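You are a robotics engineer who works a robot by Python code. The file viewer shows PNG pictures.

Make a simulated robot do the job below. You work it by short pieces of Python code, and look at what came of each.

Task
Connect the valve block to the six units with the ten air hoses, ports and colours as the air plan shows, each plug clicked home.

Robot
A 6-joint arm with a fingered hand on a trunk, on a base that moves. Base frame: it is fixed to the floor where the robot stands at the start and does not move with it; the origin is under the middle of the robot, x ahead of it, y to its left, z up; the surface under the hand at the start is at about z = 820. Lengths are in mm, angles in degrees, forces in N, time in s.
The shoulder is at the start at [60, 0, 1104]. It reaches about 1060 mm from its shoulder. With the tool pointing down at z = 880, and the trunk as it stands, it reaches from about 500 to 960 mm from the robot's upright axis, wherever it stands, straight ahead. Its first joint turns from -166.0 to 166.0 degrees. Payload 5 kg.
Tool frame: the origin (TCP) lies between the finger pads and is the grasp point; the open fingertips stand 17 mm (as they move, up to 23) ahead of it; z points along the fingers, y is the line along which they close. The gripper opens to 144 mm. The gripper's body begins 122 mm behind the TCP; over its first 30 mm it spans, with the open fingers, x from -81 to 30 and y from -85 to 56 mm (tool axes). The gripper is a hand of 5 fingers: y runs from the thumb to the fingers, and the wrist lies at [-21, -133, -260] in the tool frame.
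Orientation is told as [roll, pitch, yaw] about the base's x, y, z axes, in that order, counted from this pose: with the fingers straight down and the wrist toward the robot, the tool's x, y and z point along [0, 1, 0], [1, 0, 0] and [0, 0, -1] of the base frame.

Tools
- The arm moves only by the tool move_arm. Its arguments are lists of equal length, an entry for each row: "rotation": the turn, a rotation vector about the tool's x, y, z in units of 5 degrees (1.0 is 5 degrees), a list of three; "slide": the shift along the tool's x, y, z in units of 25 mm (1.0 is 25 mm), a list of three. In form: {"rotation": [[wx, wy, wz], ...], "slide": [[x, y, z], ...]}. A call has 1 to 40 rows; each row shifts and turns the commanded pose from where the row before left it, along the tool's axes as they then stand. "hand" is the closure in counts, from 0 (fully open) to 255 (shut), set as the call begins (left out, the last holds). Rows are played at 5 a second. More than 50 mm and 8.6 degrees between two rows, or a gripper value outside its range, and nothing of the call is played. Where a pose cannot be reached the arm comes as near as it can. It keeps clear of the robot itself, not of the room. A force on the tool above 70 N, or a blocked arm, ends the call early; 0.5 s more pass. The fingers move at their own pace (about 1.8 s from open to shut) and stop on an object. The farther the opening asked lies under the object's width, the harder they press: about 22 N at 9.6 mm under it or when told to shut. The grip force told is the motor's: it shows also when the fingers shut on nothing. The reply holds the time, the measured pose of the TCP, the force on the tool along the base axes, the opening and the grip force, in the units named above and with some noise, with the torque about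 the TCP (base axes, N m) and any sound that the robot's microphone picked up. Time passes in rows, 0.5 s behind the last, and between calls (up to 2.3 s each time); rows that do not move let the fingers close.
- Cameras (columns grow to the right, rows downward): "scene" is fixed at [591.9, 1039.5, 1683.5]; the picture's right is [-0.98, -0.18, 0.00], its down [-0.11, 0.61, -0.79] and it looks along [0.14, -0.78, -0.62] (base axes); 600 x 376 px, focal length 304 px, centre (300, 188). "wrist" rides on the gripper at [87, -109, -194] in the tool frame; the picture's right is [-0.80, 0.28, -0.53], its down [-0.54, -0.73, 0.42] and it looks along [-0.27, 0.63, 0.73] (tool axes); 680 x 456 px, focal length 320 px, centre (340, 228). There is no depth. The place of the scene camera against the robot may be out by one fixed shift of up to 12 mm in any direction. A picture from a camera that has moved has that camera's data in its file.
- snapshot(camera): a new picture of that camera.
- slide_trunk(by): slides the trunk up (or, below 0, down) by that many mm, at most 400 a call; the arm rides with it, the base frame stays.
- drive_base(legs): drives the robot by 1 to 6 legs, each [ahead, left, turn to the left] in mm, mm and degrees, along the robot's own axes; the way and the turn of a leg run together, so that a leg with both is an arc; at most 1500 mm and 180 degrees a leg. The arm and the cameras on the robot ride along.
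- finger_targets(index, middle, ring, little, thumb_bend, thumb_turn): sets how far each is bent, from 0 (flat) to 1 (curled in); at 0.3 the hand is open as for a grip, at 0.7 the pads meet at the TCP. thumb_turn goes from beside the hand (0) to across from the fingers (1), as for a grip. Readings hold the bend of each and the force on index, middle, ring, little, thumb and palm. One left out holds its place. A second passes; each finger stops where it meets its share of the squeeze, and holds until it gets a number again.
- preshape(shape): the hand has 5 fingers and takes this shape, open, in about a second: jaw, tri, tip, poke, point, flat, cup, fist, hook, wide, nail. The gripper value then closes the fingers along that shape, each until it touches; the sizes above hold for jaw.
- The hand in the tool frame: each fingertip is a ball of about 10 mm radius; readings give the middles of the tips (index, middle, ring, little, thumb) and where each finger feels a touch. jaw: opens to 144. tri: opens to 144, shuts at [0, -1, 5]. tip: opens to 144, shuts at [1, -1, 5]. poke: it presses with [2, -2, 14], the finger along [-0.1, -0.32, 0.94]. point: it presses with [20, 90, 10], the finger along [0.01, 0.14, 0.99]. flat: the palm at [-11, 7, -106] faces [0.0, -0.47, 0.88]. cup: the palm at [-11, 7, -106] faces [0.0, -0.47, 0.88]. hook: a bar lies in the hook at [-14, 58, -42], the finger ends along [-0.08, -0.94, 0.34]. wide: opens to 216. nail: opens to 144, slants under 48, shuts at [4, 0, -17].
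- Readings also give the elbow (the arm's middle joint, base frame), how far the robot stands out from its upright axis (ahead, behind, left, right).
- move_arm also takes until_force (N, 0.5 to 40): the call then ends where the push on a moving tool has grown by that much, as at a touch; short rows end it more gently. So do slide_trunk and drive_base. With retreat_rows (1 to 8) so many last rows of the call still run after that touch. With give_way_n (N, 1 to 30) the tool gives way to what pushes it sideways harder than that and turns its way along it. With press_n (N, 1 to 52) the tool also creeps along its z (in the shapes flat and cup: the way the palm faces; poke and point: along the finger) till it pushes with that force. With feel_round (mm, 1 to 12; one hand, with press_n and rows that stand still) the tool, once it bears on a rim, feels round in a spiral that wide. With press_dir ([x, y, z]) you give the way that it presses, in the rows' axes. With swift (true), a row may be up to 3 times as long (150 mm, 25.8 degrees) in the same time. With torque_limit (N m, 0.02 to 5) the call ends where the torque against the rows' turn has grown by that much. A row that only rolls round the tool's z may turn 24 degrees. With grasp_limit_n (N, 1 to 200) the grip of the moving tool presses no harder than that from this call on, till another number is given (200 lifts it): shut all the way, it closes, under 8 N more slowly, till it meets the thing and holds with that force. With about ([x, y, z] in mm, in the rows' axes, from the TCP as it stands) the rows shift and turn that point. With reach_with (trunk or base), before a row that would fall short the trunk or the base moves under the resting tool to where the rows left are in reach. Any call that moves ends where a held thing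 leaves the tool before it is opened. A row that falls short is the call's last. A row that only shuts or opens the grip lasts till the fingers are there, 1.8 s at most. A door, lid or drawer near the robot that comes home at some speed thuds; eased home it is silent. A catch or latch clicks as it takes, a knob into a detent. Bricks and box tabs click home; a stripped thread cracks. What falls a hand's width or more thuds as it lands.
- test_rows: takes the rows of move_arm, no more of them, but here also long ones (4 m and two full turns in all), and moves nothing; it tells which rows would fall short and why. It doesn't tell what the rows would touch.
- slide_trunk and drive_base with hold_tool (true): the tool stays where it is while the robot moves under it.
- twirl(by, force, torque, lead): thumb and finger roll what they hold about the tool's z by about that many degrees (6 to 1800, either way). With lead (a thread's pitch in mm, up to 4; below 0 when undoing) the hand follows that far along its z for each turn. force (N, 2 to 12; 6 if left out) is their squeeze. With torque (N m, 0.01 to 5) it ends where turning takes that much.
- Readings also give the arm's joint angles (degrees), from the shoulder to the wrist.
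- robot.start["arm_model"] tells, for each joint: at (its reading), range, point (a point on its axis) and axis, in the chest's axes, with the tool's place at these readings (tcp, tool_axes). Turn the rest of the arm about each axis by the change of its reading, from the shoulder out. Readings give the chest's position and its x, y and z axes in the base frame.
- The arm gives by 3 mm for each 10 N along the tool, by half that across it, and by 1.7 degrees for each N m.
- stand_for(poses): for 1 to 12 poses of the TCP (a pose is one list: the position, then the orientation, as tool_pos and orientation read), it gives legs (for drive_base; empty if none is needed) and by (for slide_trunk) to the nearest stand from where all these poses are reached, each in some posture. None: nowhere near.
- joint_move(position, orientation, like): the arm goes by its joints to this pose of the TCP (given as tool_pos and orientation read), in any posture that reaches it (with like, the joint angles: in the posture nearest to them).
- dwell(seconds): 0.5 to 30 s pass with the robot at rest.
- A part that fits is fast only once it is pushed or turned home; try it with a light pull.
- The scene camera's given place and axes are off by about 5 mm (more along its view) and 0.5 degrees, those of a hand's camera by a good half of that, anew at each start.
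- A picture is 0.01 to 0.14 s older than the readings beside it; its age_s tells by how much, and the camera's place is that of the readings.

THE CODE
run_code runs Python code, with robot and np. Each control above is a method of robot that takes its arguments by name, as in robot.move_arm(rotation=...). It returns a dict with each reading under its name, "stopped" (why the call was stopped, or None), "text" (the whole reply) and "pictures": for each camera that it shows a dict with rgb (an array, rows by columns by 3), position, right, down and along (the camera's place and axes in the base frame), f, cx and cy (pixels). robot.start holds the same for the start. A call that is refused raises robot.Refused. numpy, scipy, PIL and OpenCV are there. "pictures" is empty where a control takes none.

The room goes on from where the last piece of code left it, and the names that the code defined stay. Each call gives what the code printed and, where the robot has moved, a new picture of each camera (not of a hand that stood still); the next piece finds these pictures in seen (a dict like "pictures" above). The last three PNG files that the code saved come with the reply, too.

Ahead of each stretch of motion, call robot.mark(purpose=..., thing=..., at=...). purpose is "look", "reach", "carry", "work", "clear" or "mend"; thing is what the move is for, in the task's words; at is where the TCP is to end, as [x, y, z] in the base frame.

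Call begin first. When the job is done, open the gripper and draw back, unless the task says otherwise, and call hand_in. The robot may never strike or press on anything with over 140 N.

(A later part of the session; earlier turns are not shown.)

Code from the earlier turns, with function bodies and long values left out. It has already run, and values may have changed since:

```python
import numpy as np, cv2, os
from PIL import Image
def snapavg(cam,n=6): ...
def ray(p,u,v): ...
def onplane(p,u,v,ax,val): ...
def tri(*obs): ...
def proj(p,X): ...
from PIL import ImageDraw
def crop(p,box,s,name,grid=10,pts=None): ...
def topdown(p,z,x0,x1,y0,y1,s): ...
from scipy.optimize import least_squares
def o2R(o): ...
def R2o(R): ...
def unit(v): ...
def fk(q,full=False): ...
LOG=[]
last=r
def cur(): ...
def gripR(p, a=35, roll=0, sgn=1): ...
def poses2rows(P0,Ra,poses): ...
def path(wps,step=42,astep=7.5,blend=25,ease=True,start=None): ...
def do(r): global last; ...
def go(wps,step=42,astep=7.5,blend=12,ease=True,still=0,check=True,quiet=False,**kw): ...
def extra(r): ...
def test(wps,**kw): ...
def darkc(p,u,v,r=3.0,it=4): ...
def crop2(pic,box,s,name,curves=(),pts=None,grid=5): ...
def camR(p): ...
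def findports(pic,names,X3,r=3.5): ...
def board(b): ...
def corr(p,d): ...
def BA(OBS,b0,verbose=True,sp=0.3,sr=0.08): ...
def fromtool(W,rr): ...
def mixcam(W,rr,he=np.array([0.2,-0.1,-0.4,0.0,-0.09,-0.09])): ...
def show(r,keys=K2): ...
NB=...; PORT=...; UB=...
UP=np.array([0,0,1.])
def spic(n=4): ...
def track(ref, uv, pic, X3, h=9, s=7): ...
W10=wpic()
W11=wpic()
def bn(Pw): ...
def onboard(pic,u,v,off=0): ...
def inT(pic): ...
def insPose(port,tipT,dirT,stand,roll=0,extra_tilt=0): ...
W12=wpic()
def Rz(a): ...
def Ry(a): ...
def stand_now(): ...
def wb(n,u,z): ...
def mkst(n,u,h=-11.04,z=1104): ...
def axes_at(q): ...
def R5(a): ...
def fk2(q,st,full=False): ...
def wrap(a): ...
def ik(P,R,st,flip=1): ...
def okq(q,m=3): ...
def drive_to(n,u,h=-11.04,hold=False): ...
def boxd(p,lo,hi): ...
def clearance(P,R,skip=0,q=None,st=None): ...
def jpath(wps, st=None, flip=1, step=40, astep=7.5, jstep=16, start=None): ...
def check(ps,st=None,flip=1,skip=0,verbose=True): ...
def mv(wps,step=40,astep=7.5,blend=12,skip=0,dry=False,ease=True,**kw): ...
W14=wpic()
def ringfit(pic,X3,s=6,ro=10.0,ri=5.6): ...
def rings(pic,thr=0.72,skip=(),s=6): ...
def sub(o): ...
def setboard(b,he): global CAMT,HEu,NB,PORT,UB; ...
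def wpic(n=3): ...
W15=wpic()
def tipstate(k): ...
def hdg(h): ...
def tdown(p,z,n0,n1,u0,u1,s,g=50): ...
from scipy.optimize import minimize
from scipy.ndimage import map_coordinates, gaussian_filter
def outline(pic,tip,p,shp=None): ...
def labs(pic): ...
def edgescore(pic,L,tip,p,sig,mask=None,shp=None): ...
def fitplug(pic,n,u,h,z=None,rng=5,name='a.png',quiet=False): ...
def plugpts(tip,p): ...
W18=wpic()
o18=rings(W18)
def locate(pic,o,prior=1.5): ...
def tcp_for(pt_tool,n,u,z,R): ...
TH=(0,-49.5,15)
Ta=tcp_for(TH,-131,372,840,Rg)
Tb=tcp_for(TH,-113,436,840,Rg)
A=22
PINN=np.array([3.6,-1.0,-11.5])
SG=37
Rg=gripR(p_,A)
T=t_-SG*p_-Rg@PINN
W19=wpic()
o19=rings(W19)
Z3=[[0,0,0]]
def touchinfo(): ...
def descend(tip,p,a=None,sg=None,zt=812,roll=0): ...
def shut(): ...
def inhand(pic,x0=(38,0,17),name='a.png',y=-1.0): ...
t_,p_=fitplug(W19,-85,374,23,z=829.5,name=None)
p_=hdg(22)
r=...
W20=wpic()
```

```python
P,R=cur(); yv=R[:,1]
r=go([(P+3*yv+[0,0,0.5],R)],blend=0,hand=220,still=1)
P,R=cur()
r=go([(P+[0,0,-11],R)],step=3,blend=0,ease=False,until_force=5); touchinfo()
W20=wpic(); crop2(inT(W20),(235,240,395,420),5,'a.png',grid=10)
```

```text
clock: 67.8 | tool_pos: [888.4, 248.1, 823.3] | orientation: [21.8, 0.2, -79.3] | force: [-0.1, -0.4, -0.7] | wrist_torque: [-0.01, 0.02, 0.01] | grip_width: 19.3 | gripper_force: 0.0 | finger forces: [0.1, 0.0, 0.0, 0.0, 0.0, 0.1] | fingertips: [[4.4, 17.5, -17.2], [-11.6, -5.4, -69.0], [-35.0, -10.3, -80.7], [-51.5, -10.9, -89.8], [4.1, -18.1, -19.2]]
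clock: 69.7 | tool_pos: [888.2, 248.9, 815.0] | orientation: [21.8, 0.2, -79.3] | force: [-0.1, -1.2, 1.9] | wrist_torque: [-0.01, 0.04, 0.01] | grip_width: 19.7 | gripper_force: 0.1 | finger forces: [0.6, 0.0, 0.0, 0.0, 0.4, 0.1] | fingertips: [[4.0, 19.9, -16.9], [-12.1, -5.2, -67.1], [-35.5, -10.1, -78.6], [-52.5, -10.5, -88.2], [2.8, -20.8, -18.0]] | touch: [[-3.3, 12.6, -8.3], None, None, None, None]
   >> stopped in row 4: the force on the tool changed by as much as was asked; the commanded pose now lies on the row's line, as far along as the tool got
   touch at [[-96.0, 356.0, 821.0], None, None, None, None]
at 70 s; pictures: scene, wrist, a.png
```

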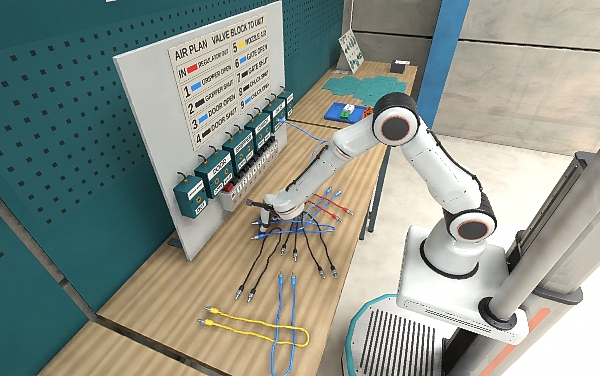

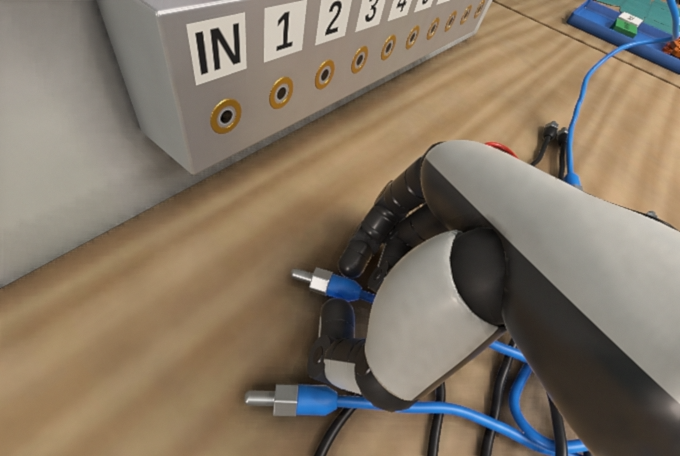

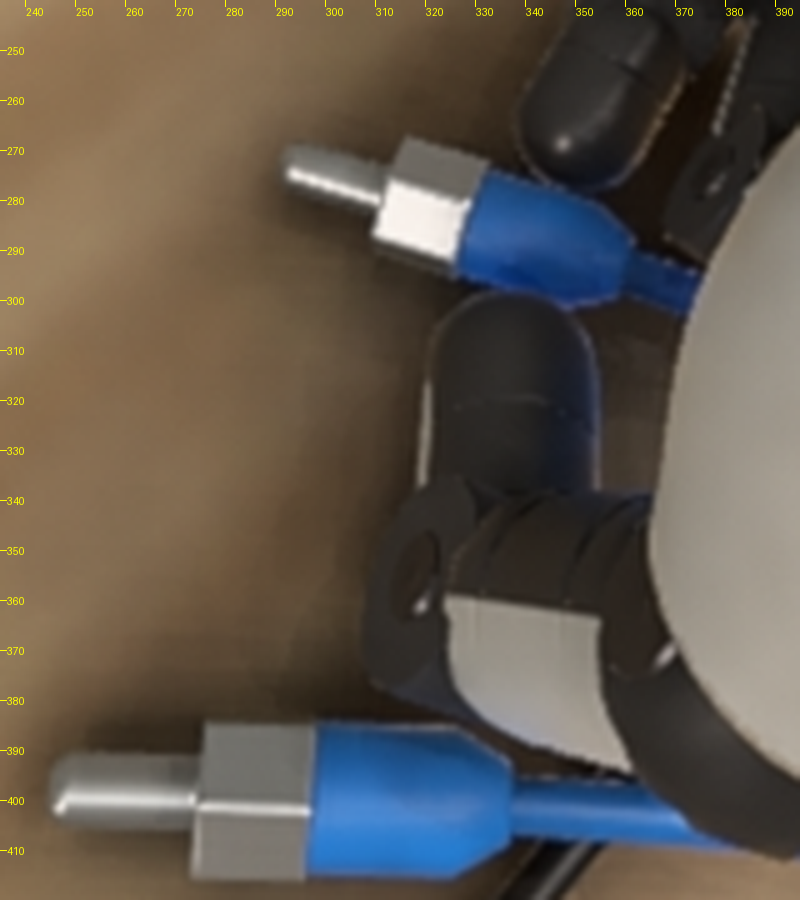

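```python
shut(); P,R=cur()
robot.mark(purpose='carry',thing='blue hose plug to valve port 1',at=wb(-20,335,905).round().tolist())
r=go([(P+[0,0,8],R),(P+[0,0,45]-6*NB,R)],step=12,blend=0)
W20=wpic(); tipT,dirT=inhand(W20)
crop2(inT(W20),(280,255,380,325),12,'b.png',grid=5)
```

```text
clock: 71.8 | tool_pos: [888.6, 246.8, 813.8] | orientation: [21.8, 0.1, -79.3] | force: [-1.1, -1.3, 2.3] | mean force: [-0.04, -0.7, 2.43] | wrist_torque: [-0.02, -0.02, 0.0] | grip_width: 10.4 | gripper_force: 21.9 | finger forces: [20.6, 0.0, 0.0, 0.0, 17.9, 0.0] | fingertips: [[5.0, 15.4, -15.8], [-10.7, -3.9, -83.1], [-35.0, -7.2, -92.7], [-51.6, -7.1, -100.3], [2.6, -14.9, -18.7]] | touch: [[3.4, 9.1, -14.5], None, None, None, [4.1, -7.0, -18.9]]
   touch at [[-93.0, 359.0, 829.0], None, None, None, [-100.0, 373.0, 833.0]]
clock: 73.3 | tool_pos: [881.7, 249.2, 858.5] | orientation: [21.8, 0.2, -79.3] | force: [-0.2, 0.5, -0.8] | wrist_torque: [0.0, -0.01, 0.0] | grip_width: 10.4 | gripper_force: 10.0 | finger forces: [8.0, 0.1, 0.0, 0.0, 7.9, 0.0] | fingertips: [[3.7, 15.0, -16.6], [-11.8, -1.5, -84.3], [-36.3, -4.6, -93.8], [-53.3, -6.5, -100.3], [4.2, -16.4, -17.8]] | touch: [[4.4, 7.7, -16.2], None, None, None, [3.8, -7.0, -18.5]]
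in hand: tip [39.4 -1.  -1.9] angle 29.5 grip at 40.6 axis z -21.9 score 2.6
at 73 s; pictures: scene, wrist, a.png, b.png
```

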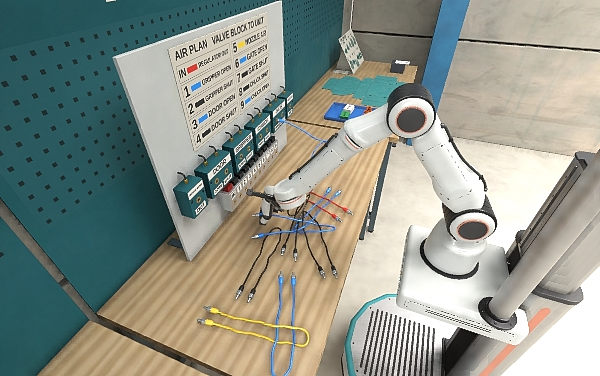

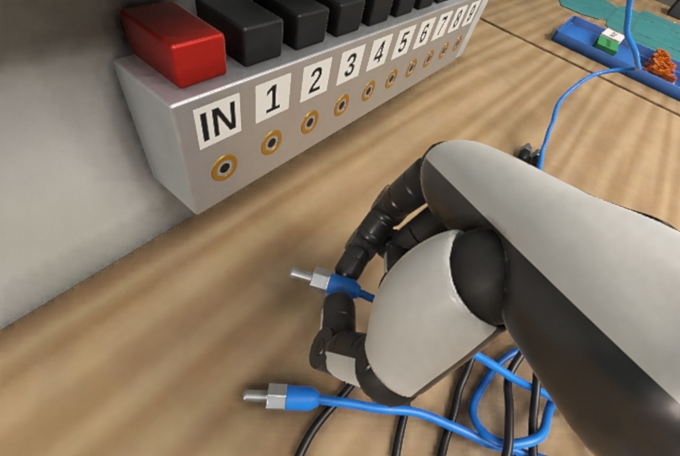

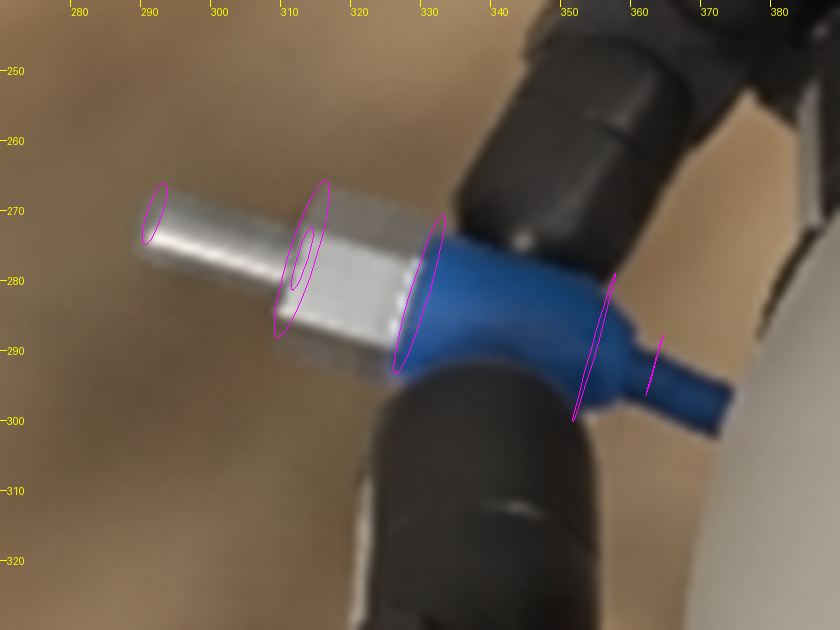

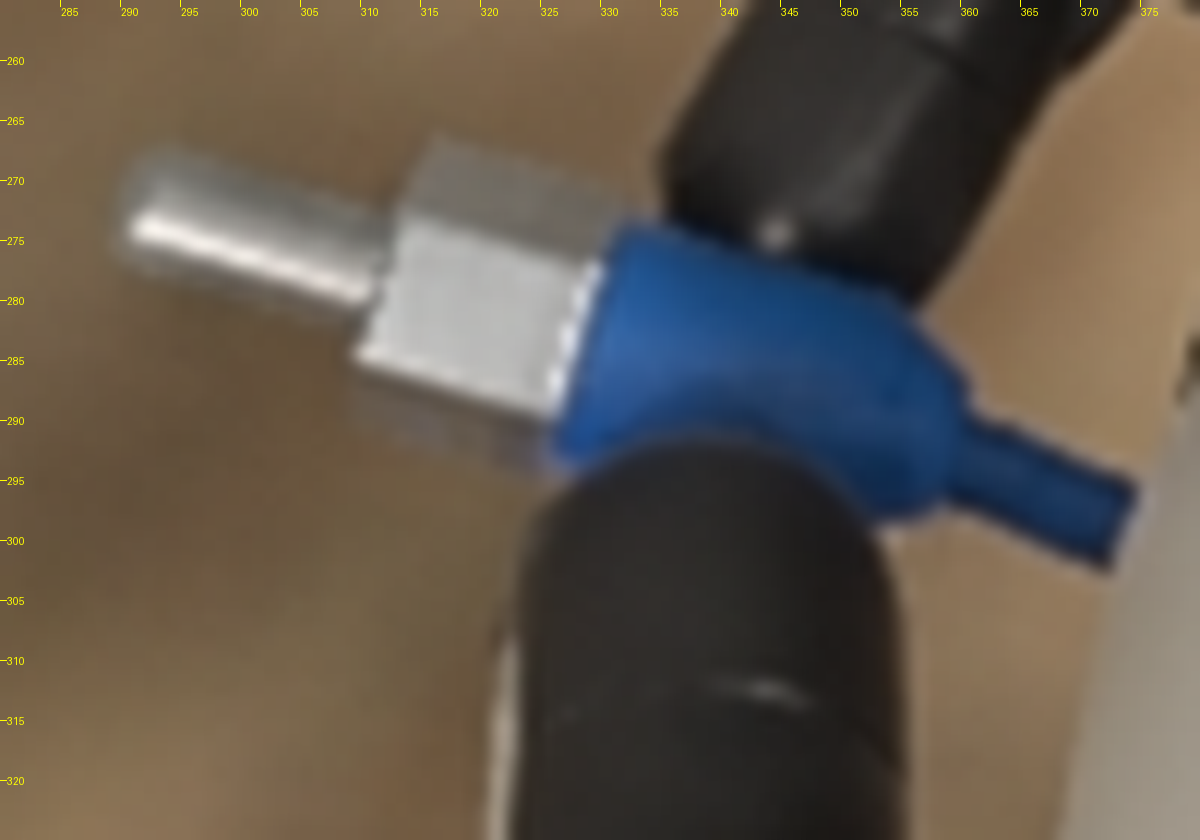

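```python
def labs(pic):
    g=pic['rgb'].astype(float); s=g.sum(-1,keepdims=True)+45; c=g/s*300
    ch=[c[...,0]-c[...,2],c[...,0]-c[...,1]]; Lm=np.log(s[...,0])*6
    return {k:[gaussian_filter(x,k) for x in ch+[Lm]] for k in(0.5,1.5)}
def edgescore(pic,L,tip,p,sig,mask=None,shp=None):
    uv,d,w=outline(pic,tip,p,shp); h=1.2 if sig<1 else 2.0
    A=uv+d*h-.5;B=uv-d*h-.5
    D=[(map_coordinates(c,[A[:,1],A[:,0]],order=1,mode='nearest')-map_coordinates(c,[B[:,1],B[:,0]],order=1,mode='nearest'))**2 for c in L[sig]]
    D[2][-3:]*=16
    g=np.sqrt(sum(D))
    if mask is not None: w=w*map_coordinates(mask,[uv[:,1],uv[:,0]],order=1,mode='nearest')
    return (np.minimum(g,35)**.8*w).sum()/len(w)
def pinchc(logs):
    c=[(np.array(l['touch'][0])+np.array(l['touch'][4]))/2 for l in logs if l.get('touch') and l['touch'][0] is not None and l['touch'][4] is not None]
    return np.mean(c,0)
FM=np.ones((456,680),np.uint8); cv2.circle(FM,(338,308),17,0,-1); cv2.circle(FM,(346,269),13,0,-1); FM=gaussian_filter(FM.astype(float),1)
def dvec(a,yw): return np.array([np.cos(np.radians(a))*np.cos(np.radians(yw)),np.sin(np.radians(yw)),np.sin(np.radians(a))*np.cos(np.radians(yw))])
def inhand(pic,C,name='a.png',px=None):
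    # x: grip station, angle, yaw, y and z offsets of the axis from the felt pinch centre C
    q=inT(pic); L=labs(q)
    def pose(x):
        d=dvec(x[1],x[2]); return C+np.array([0,x[3],0])+x[4]*np.array([-d[2],0,d[0]])+x[0]*d,d
    pri=lambda x:(x[2]/3.5)**2+(x[3]/.8)**2+(x[4]/1.2)**2
    if px is not None:
        f=lambda x:np.r_[(proj(q,pose(x)[0])-px[0])/.4,(proj(q,pose(x)[0]-52*pose(x)[1])-px[1])/.6,x[2]/3.5,x[3]/.8,x[4]/1.2]
        s=least_squares(f,[37,20,0,0,0]); best=(s.cost,s.x)
    else:
        c=[(edgescore(q,L,*pose([sg,a,0,0,0]),1.5,FM),sg,a,0,0,0) for sg in range(28,47,2) for a in range(-20,56,5)]
        c.sort(reverse=True); best=None
        for c0 in c[:3]:
            x=np.array(c0[1:],float)
            for sig in(1.5,.5,.5):
                s=minimize(lambda x:-edgescore(q,L,*pose(x),sig,FM)+.05*pri(x),x,method='Nelder-Mead',options={'initial_simplex':np.vstack([x,x+np.diag([1,3,2,.5,.7])]),'xatol':.03,'fatol':1e-4}); x=s.x
            if best is None or s.fun<best[0]: best=(s.fun,x)
    t,d=pose(best[1]); print('in hand: tip',t.round(1),'station,angle,yaw,dy,dz',best[1].round(1),'C',C.round(1),'score',round(-best[0],2),'px',proj(q,t).round(1),proj(q,t-52*d).round(1))
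    if name: crop2(q,(275,245,385,325),8,name,plugpts(t,d),grid=5)
    return t,d
C1=np.array([2.5,-1.0,-10.6])
for W in(W11,W12,W14,W15): _=inhand(W,C1,name='b.png')
_=inhand(W15,C1,name=None,px=((294.4,272.5),(361.6,302.2)))
tipT,dirT=inhand(W20,pinchc(LOG[-1:]))
_=inhand(W20,pinchc(LOG[-1:]),name=None,px=((290.3,271.7),(359.3,292.7)))
_=fitplug(W18,-96,396,12,name='c.png')
```

```text
in hand: tip [34.5  1.4  3. ] station,angle,yaw,dy,dz [34.8 23.5  3.1  0.5 -0.3] C [  2.5  -1.  -10.6] score 11.11 px [295.2 273.2] [363.1 301.7]
in hand: tip [36.1  0.3  0.5] station,angle,yaw,dy,dz [35.4 18.6  1.7  0.2 -0.2] C [  2.5  -1.  -10.6] score 11.62 px [294.2 272.3] [361.8 302.1]
in hand: tip [33.9  2.2  4.5] station,angle,yaw,dy,dz [35.  23.7  4.3  0.6  1.2] C [  2.5  -1.  -10.6] score 10.52 px [295.4 273.4] [362.3 302.8]
in hand: tip [34.6  1.2  2.6] station,angle,yaw,dy,dz [34.8 20.4  2.8  0.5  1.2] C [  2.5  -1.  -10.6] score 11.25 px [295.2 273.1] [362.3 302.9]
in hand: tip [36.6 -1.3 -2.1] station,angle,yaw,dy,dz [35.2 14.1 -0.7  0.1 -0. ] C [  2.5  -1.  -10.6] score -0.05 px [294.4 272.5] [361.7 302.3]
in hand: tip [39.3 -1.6 -1.4] station,angle,yaw,dy,dz [38.7 24.5 -2.5 -0.2 -0.1] C [  4.1   0.4 -17.4] score 9.66 px [290.5 271.2] [362.5 293.4]
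in hand: tip [37.5  2.1  6.1] station,angle,yaw,dy,dz [40.9 34.6  2.7 -0.2  0.4] C [  4.1   0.4 -17.4] score -0.42 px [290.3 271.7] [359.4 292.6]
plug middle n,u,heading [-98.3 393.5  17.1] score 14.46
at 73 s; pictures: b.png, a.png, c.png
```

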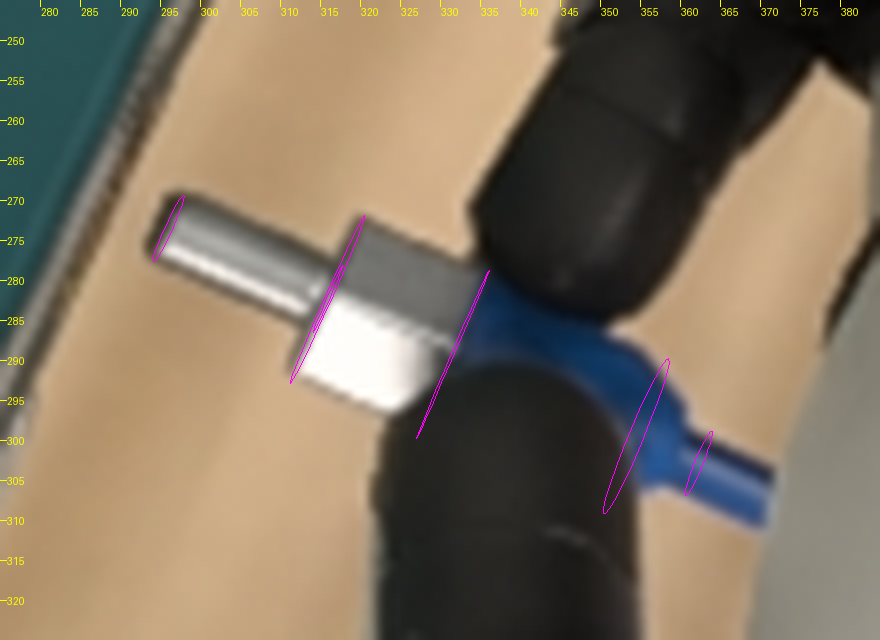

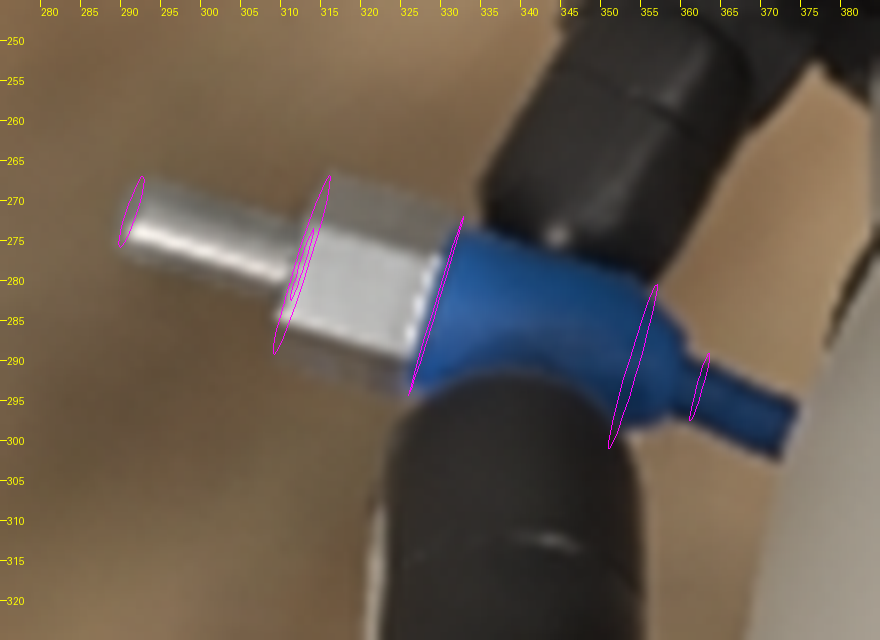

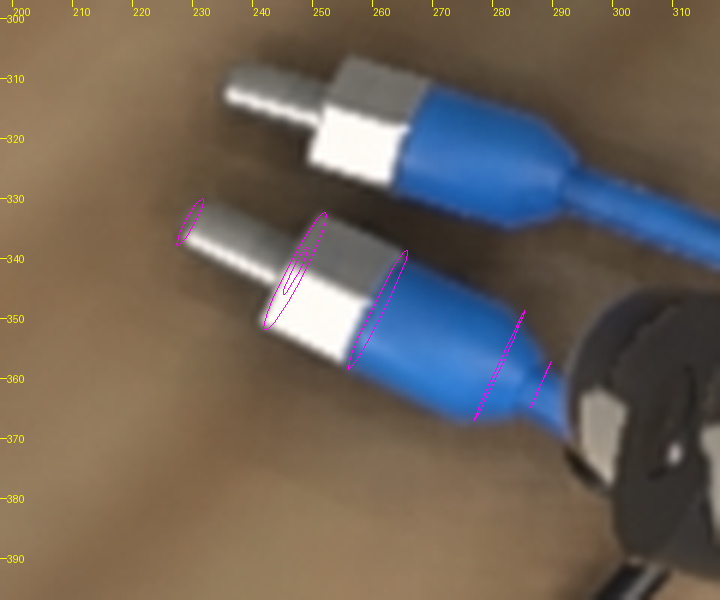

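```python
SHP=np.array([3.15,7.7,7.3,16.2,28.0,45,51])
def inhand(pic,C,name='a.png',px=None,yaw0=0,sy=0.8):
    q=inT(pic); L=labs(q)
    def pose(x):
        d=dvec(x[1],x[2]); return C+np.array([0,x[3],0])+x[4]*np.array([-d[2],0,d[0]])+x[0]*d,d
    pr=lambda x:np.array([(x[2]-yaw0)/sy,x[3]/.5,x[4]/1.0])
    if px is not None:
        f=lambda x:np.r_[(proj(q,pose(x)[0])-px[0])/.3,(proj(q,pose(x)[0]-51*pose(x)[1])-px[1])/.8,pr(x)]
        s=least_squares(f,[37,20,0,0,0]); best=(s.cost,s.x)
    else:
        c=[(edgescore(q,L,*pose([sg,a,yaw0,0,0]),1.5,FM),sg,a,yaw0,0,0) for sg in range(26,47,2) for a in range(-20,61,5)]
        c.sort(reverse=True); best=None
        for c0 in c[:3]:
            x=np.array(c0[1:],float)
            for sig in(1.5,.5,.5):
                s=minimize(lambda x:-edgescore(q,L,*pose(x),sig,FM)+.3*(pr(x)**2).sum(),x,method='Nelder-Mead',options={'initial_simplex':np.vstack([x,x+np.diag([1,3,.5,.3,.5])]),'xatol':.03,'fatol':1e-4}); x=s.x
            if best is None or s.fun<best[0]: best=(s.fun,x)
    t,d=pose(best[1]); print('in hand: tip',t.round(1),'station,angle,yaw,dy,dz',best[1].round(1),'C',C.round(1),'score',round(-best[0],2),'px',proj(q,t).round(1),proj(q,t-51*d).round(1))
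    if name: crop2(q,(275,245,385,325),8,name,plugpts(t,d),grid=5)
    return t,d
def plugpts(tip,p):
    p=unit(p);a=unit(np.cross(p,[0,0.3,1.]));b=np.cross(p,a);out=[]
    for s,rr in((0.7,3.2),(16.2,3.2),(16.2,8),(28,8),(45,7.3),(51,3)):
        th=np.linspace(0,2*np.pi,25); out.append(tip-p*s+rr*(np.outer(np.cos(th),a)+np.outer(np.sin(th),b)))
    return out
for W in(W11,W12,W14,W15): _=inhand(W,C1,name=None)
tipT,dirT=inhand(W20,pinchc(LOG[-1:]),yaw0=1,name=None)
o20=rings(W20); print(locate(W20,o20))
def shiftboard(d):
    global PORT
    v=d[0]*NB+d[1]*UB+d[2]*UP
    PORT={k:x+v for k,x in PORT.items()}
shiftboard([1.2,1.2,-0.2])
Ti,Ri=insPose(PORT['v1'],tipT,dirT,30,20,0)
P,R=cur()
r=mv([(Ti,Ri)],step=22,astep=6)
W21=wpic(); o21=rings(W21,0.6); print(locate(W21,o21))
tipT,dirT=inhand(W21,pinchc(LOG[-2:]),yaw0=1)
crop2(inT(W21),(170,190,400,360),5,'b.png',plugpts(tipT,dirT),pts=[proj(W21,PORT[k]) for k in PORT],grid=10)
def sview(k,name='c.png'):
    S=spic(8); P,R=cur(); c=proj(S,P+R@tipT)
    crop2(S,(c[0]-16,c[1]-14,c[0]+28,c[1]+14),22,name,[np.array([P+R@tipT,P+R@(tipT-51*dirT)])],pts=[proj(S,PORT[k])],grid=0)
sview('v1')
```

```text
in hand: tip [36.2 -0.9 -1.3] station,angle,yaw,dy,dz [35.  15.5  0.1  0.1 -0.1] C [  2.5  -1.  -10.6] score 10.76 px [294.6 272.6] [360.8 301.9]
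in hand: tip [36.6 -0.9 -1.8] station,angle,yaw,dy,dz [35.3 14.5  0.1  0.  -0. ] C [  2.5  -1.  -10.6] score 11.4 px [294.4 272.2] [360.2 302. ]
in hand: tip [35.7 -0.8 -0.6] station,angle,yaw,dy,dz [34.6 17.   0.2  0.1 -0.1] C [  2.5  -1.  -10.6] score 10.28 px [294.9 273.3] [361.5 301.8]
in hand: tip [35.5 -0.7 -0.7] station,angle,yaw,dy,dz [34.5 16.8  0.3  0.1 -0. ] C [  2.5  -1.  -10.6] score 10.86 px [295.2 273.3] [361.6 302. ]
in hand: tip [37.8  0.8  2.2] station,angle,yaw,dy,dz [39.  30.   0.8 -0.1  0. ] C [  4.1   0.4 -17.4] score 9.18 px [291.5 271.2] [360.8 292.8]
    vIN [-2.2  0.2] 0.92    v1 [-1.8  0.2] 0.94    v2 [-1.5  0.2] 0.94    v3 [-1.2  0.2] 0.93    v4 [-1.  0.] 0.92    v5 [-1.   0.2] 0.89    v6 [-0.8  0.2] 0.86    v7 [-0.8  0.2] 0.85    v8 [-0.5  0. ] 0.8    v9 [-0.5  0.2] 0.8
[0.37 1.35 0.1 ]
CHECK True 7 rows; qmin [ -8.  30.   0. 102. -82.  35. 131.] qmax [ -2.  31.   0. 109. -51.  37. 138.] dq 6.0 clear (np.float64(47.6), ('table', 1)) row 0
clock: 75.0 | tool_pos: [915.7, 216.0, 901.0] | orientation: [30.4, 19.9, -99.6] | force: [-0.5, -0.7, 0.2] | wrist_torque: [0.0, -0.09, -0.01] | grip_width: 10.5 | gripper_force: 21.8 | finger forces: [17.5, 0.0, 0.0, 0.1, 17.4, 0.0] | fingertips: [[3.7, 15.0, -16.6], [-11.4, -3.6, -82.5], [-36.3, -4.6, -93.8], [-53.3, -6.5, -100.3], [3.3, -14.9, -20.0]] | touch: [[3.0, 7.9, -15.8], None, None, None, [3.5, -6.5, -18.3]]
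    vIN [-0.5 -0.5] 0.94    v1 [-0.2 -0.8] 0.94    v2 [-0.2 -0.8] 0.93    v3 [-0.2 -0.8] 0.92    v4 [ 0.  -0.8] 0.89    v5 [ 0.  -0.8] 0.85    v6 [ 0.  -0.8] 0.85    v7 [ 0.2 -0.8] 0.79
[ 0.11 -0.27  0.62]
in hand: tip [35.8  0.8  3.5] station,angle,yaw,dy,dz [38.2 32.5  0.7 -0.2  0.2] C [  3.7   0.5 -17.2] score 8.92 px [293.1 273.2] [362.3 293. ]
at 75 s; pictures: scene, wrist, a.png, b.png, c.png
```

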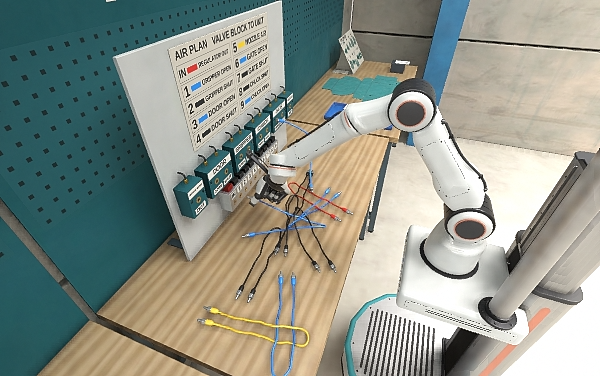

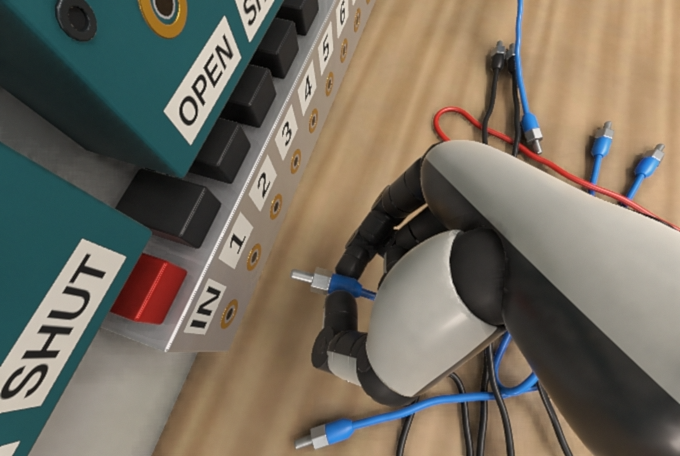

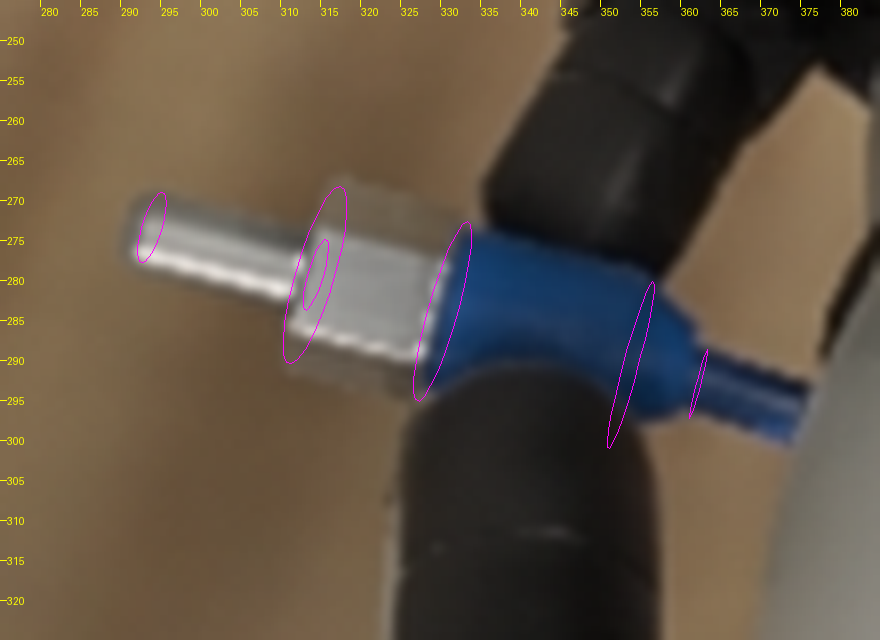

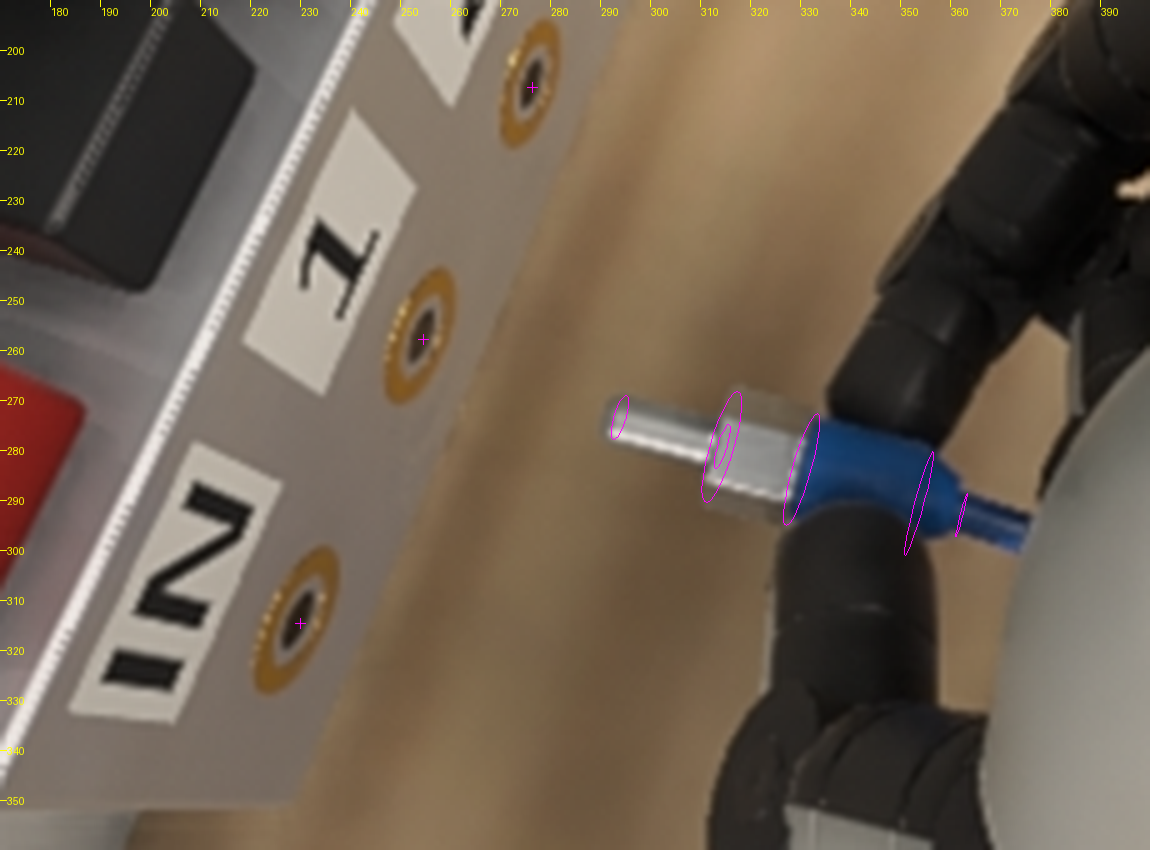

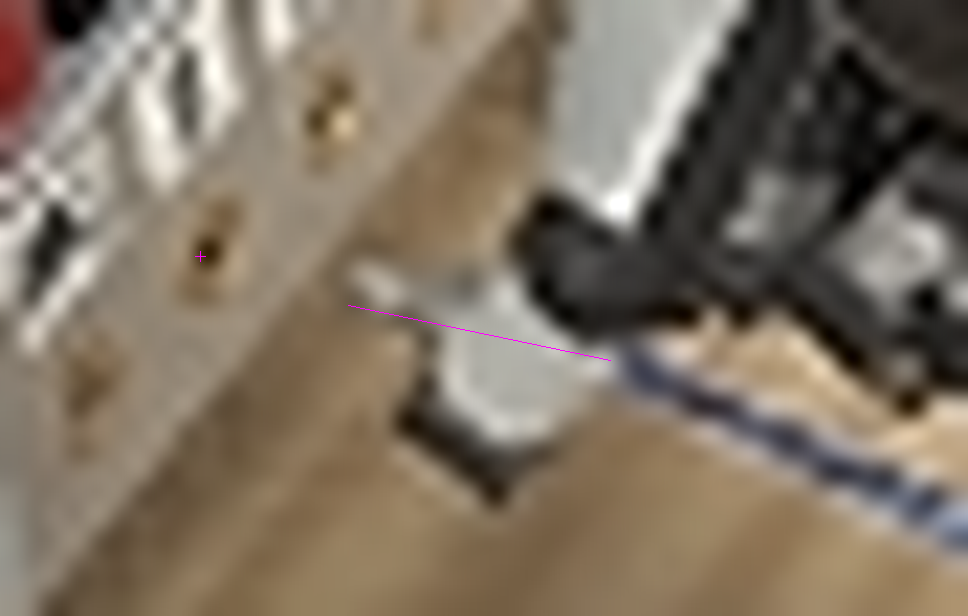

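```python
S21=spic(16); P,R=cur(); c=proj(S21,P+R@tipT); print(c,proj(S21,PORT['v1']))
box=(int(c[0])-12,int(c[1])-9,int(c[0])+18,int(c[1])+9)
def nn(img,box,s): return Image.fromarray(img[box[1]:box[3],box[0]:box[2]]).resize(((box[2]-box[0])*s,(box[3]-box[1])*s),Image.NEAREST)
g=S21['rgb'].astype(float); ch=(g[...,0]-g[...,2])/(g.sum(-1)+30); chi=np.repeat(np.clip(255-ch*1400,0,255).astype(np.uint8)[...,None],3,-1)
ims=[nn(S21['rgb'],box,30),nn(chi,box,30)]
out=Image.new('RGB',(900,1080))
for i,im in enumerate(ims):
    d=ImageDraw.Draw(im)
    for cv_ in plugpts(P+R@tipT,R@dirT): d.line([tuple(q) for q in (proj(S21,cv_)-box[:2])*30],fill=(255,0,255))
    for k in('v1','v2','vIN'):
        q=(proj(S21,PORT[k])-box[:2])*30; d.ellipse([q[0]-4,q[1]-4,q[0]+4,q[1]+4],outline=(0,255,0))
    out.paste(im,(0,540*i))
out.save('a.png'); print(box)
```

```text
[246.82 197.88] [240.1  195.66]
(234, 188, 264, 206)
at 75 s; pictures: a.png
```

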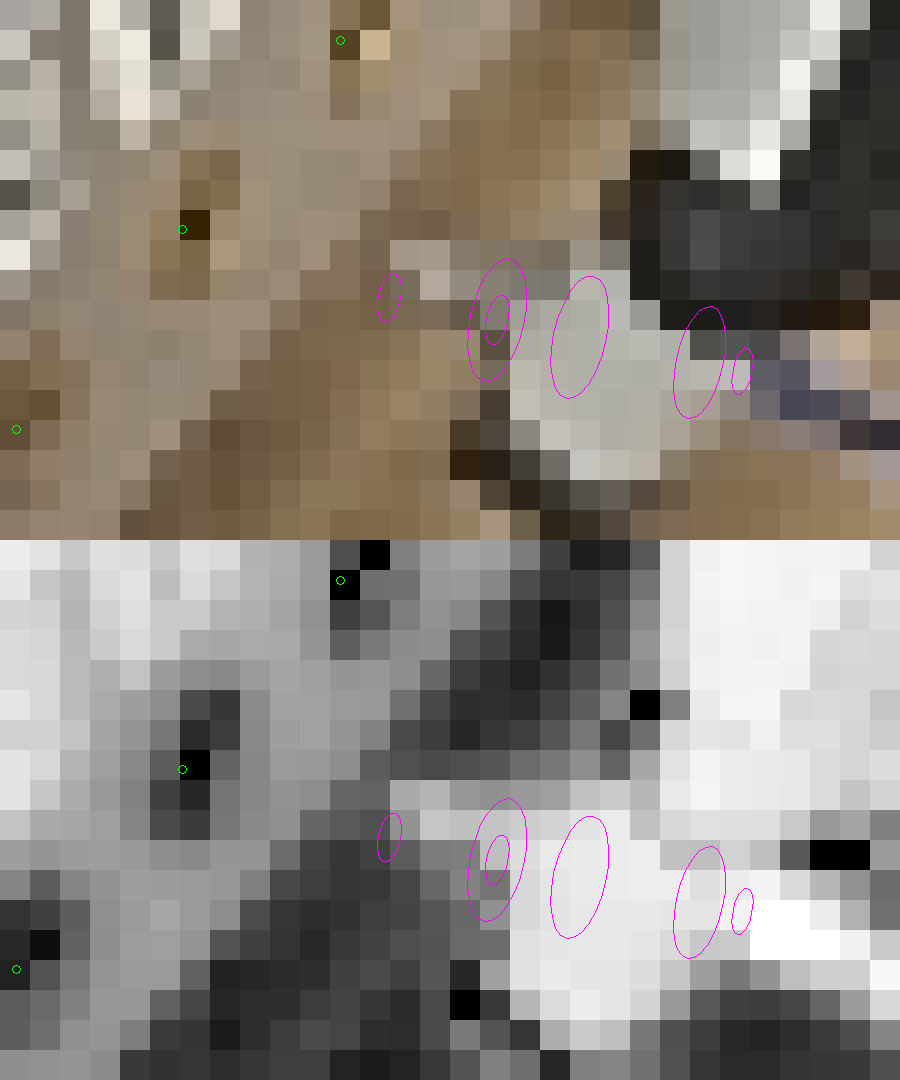

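```python
def inhand2(pic,C,pxtip,pxrear,S=None,spx=None,sy=3.0,ss=.25):
    q=inT(pic); P,R=pic['P'],pic['R']
    def pose(x):
        d=dvec(x[1],x[2]); return C+np.array([0,x[3],0])+x[4]*np.array([-d[2],0,d[0]])+x[0]*d,d
    def f(x):
        t,d=pose(x); o=np.r_[(proj(q,t)-pxtip)/.3,(proj(q,t-51*d)-pxrear)/np.array([2,.6]),x[2]/sy,x[3]/.6,x[4]/1.0]
        if S is not None:
            a,b=proj(S,P+R@t),proj(S,P+R@(t-20*d)); e=unit(b-a)
            o=np.r_[o,[((np.array(s)-a)@[-e[1],e[0]])/ss for s in spx]]
        return o
    s=least_squares(f,[37,20,0,0,0]); t,d=pose(s.x); print('in hand: tip',t.round(1),'station,angle,yaw,dy,dz',s.x.round(1),'res',s.fun.round(1)); return t,d
tipT,dirT=inhand2(W21,pinchc(LOG[-2:]),(291.6,273.0),(362,292.8),S21,[(234+420/30-.4,188+272/30+.1)])
def aim(k,roll,stand=4,tilt=0,off=(0,0,0),step=14):
    Ti,Ri=insPose(PORT[k]+off[0]*NB+off[1]*UB+off[2]*UP,tipT,dirT,stand,roll,tilt)
    robot.mark(purpose='work',thing=f'{COL} hose plug into {NAME[k]}',at=(Ti+(17+stand)*NB).round().tolist())
    print('clear at depth',clearance(Ti+(21+stand)*NB,Ri,2))
    P,R=cur(); s0=(Ti-P)@NB
    w=[(Ti-.35*s0*NB,Ri),(Ti,Ri)] if s0>8 else [(Ti,Ri)]
    r=go(w,step=step,blend=6,quiet=True); tipstate(k); return Ti,Ri
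def push(k,Ti,Ri,stand=4,f=5):
    P,R=cur(); e=Ti-P; e=e-NB*(e@NB); e=e*min(1,1.2/np.linalg.norm(e))*.6
    r=go([(P+e+2*NB,R),(P+e+(stand+13)*NB,R)],step=3,blend=0,ease=False,until_force=f); tipstate(k); return r
NAME={'vIN':'valve port IN',**{f'v{i}':f'valve port {i}' for i in range(1,10)},'reg':'REGULATOR OUT','doO':'DOOR OPEN','doS':'DOOR SHUT','grO':'GRIPPER OPEN','grS':'GRIPPER SHUT','chO':'CHUCK OPEN','chS':'CHUCK SHUT','gaO':'GATE OPEN','gaS':'GATE SHUT','noz':'NOZZLE AIR'}
COL='blue'
Ti,Ri=aim('v1',20,off=(0,-0.3,0.4)); r=push('v1',Ti,Ri)
def lookport(k,name='a.png'):
    W=wpic(); crop2(inT(W),(260,225,390,330),8,name,plugpts(tipT,dirT),pts=[proj(W,PORT[k])]); return W
W22=lookport('v1')
```

```text
in hand: tip [37.9 -1.9 -0.6] station,angle,yaw,dy,dz [38.1 26.  -3.3 -0.2 -0.1] res [ 0.  -0.2  0.3  0.  -1.1 -0.3 -0.1 -0.6]
clear at depth (np.float64(4.2), ('block', 3))
   tip [-3.7 -0.3 -1.4] F [-0.5  0.2 -0.9]
clock: 78.5 | tool_pos: [951.9, 208.1, 899.1] | orientation: [25.0, 20.1, -104.5] | force: [1.4, -0.5, -1.1] | wrist_torque: [0.0, 0.05, 0.03] | grip_width: 9.6 | gripper_force: 20.3 | finger forces: [16.9, 0.1, 0.1, 0.1, 16.0, 0.0] | fingertips: [[5.4, 14.8, -15.9], [-11.8, -2.9, -83.4], [-36.3, -4.6, -93.8], [-53.3, -6.5, -100.3], [3.8, -14.7, -18.6]] | touch: [[4.4, 7.7, -15.3], None, None, None, [4.1, -7.7, -18.6]]
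   >> stopped in row 6: the force on the tool changed by as much as was asked; the commanded pose now lies on the row's line, as far along as the tool got
   tip [ 8.  -0.5 -0.8] F [ 1.5 -0.2 -1.1]
at 78 s; pictures: scene, wrist, a.png
```

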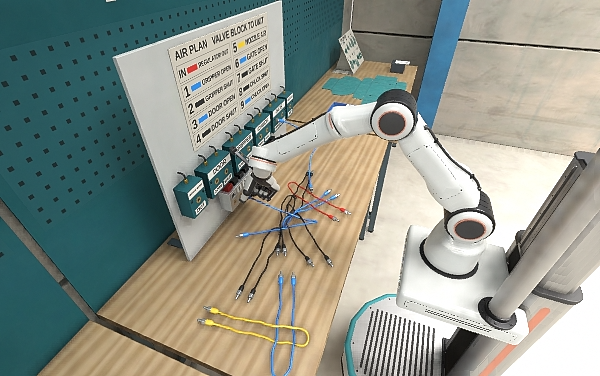

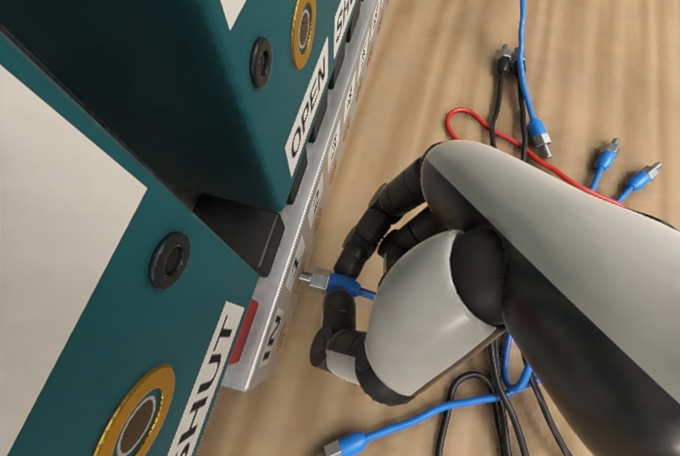

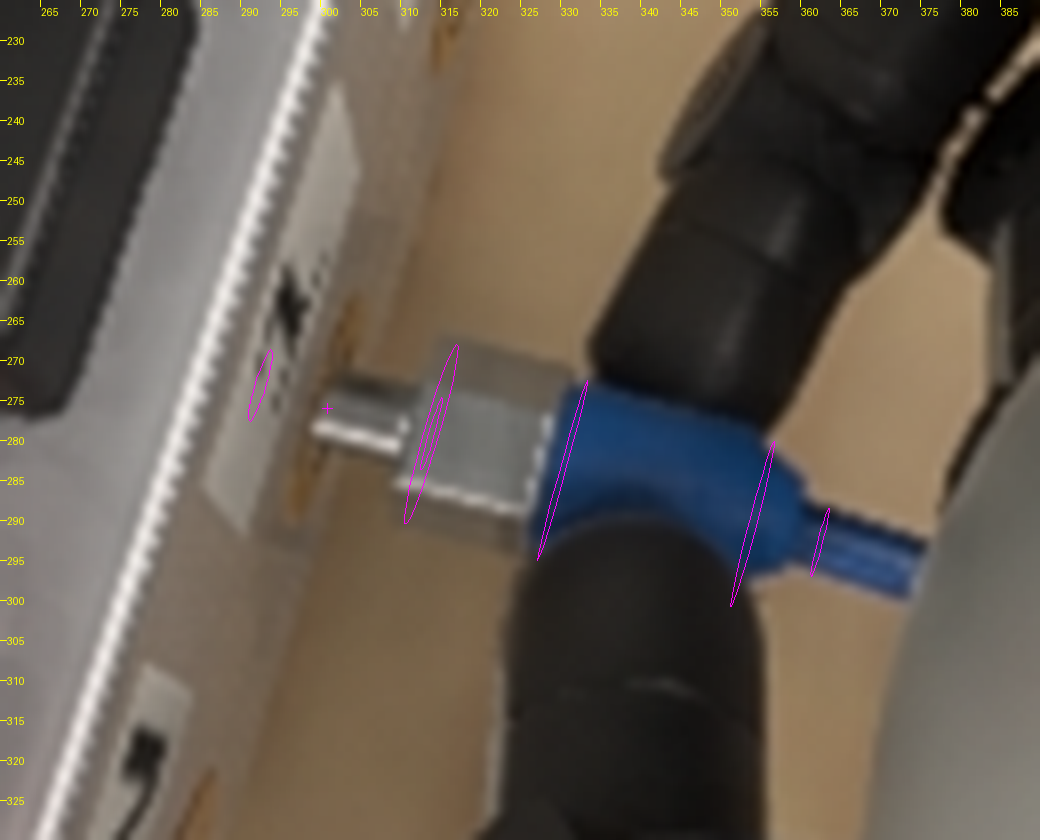

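```python
def depth(k): P,R=cur(); return (P+R@tipT-PORT[k])@NB
def home(k,to=28,f=21):
    P,R=cur(); F=np.array(last['force'])@NB; d=depth(k)-0.43*F
    r=go([(P+(to-d)*NB,R)],step=2.2,blend=0,ease=False,until_force=f); tipstate(k); return 'snap' in r['text'] or 'click' in r['text']
ok=home('v1'); print(ok)
W22=lookport('v1')
```

```text
clock: 80.9 | tool_pos: [964.8, 205.2, 899.2] | orientation: [24.9, 20.2, -104.9] | force: [-20.1, 5.1, 0.2] | wrist_torque: [-0.09, -0.27, -0.18] | grip_width: 10.6 | gripper_force: 21.8 | finger forces: [19.5, 0.0, 0.0, 0.0, 21.6, 0.1] | fingertips: [[3.8, 14.1, -16.1], [-11.7, -3.4, -83.6], [-36.2, -5.4, -92.8], [-53.3, -6.5, -100.3], [-0.6, -14.6, -19.8]] | touch: [[4.4, 7.6, -15.1], None, None, None, [-0.3, -6.7, -19.7]]
   >> heard: snap
   tip [21.2 -1.2 -0.8] F [-20.7   1.2   0.2]
True
at 81 s; pictures: scene, wrist, a.png
```

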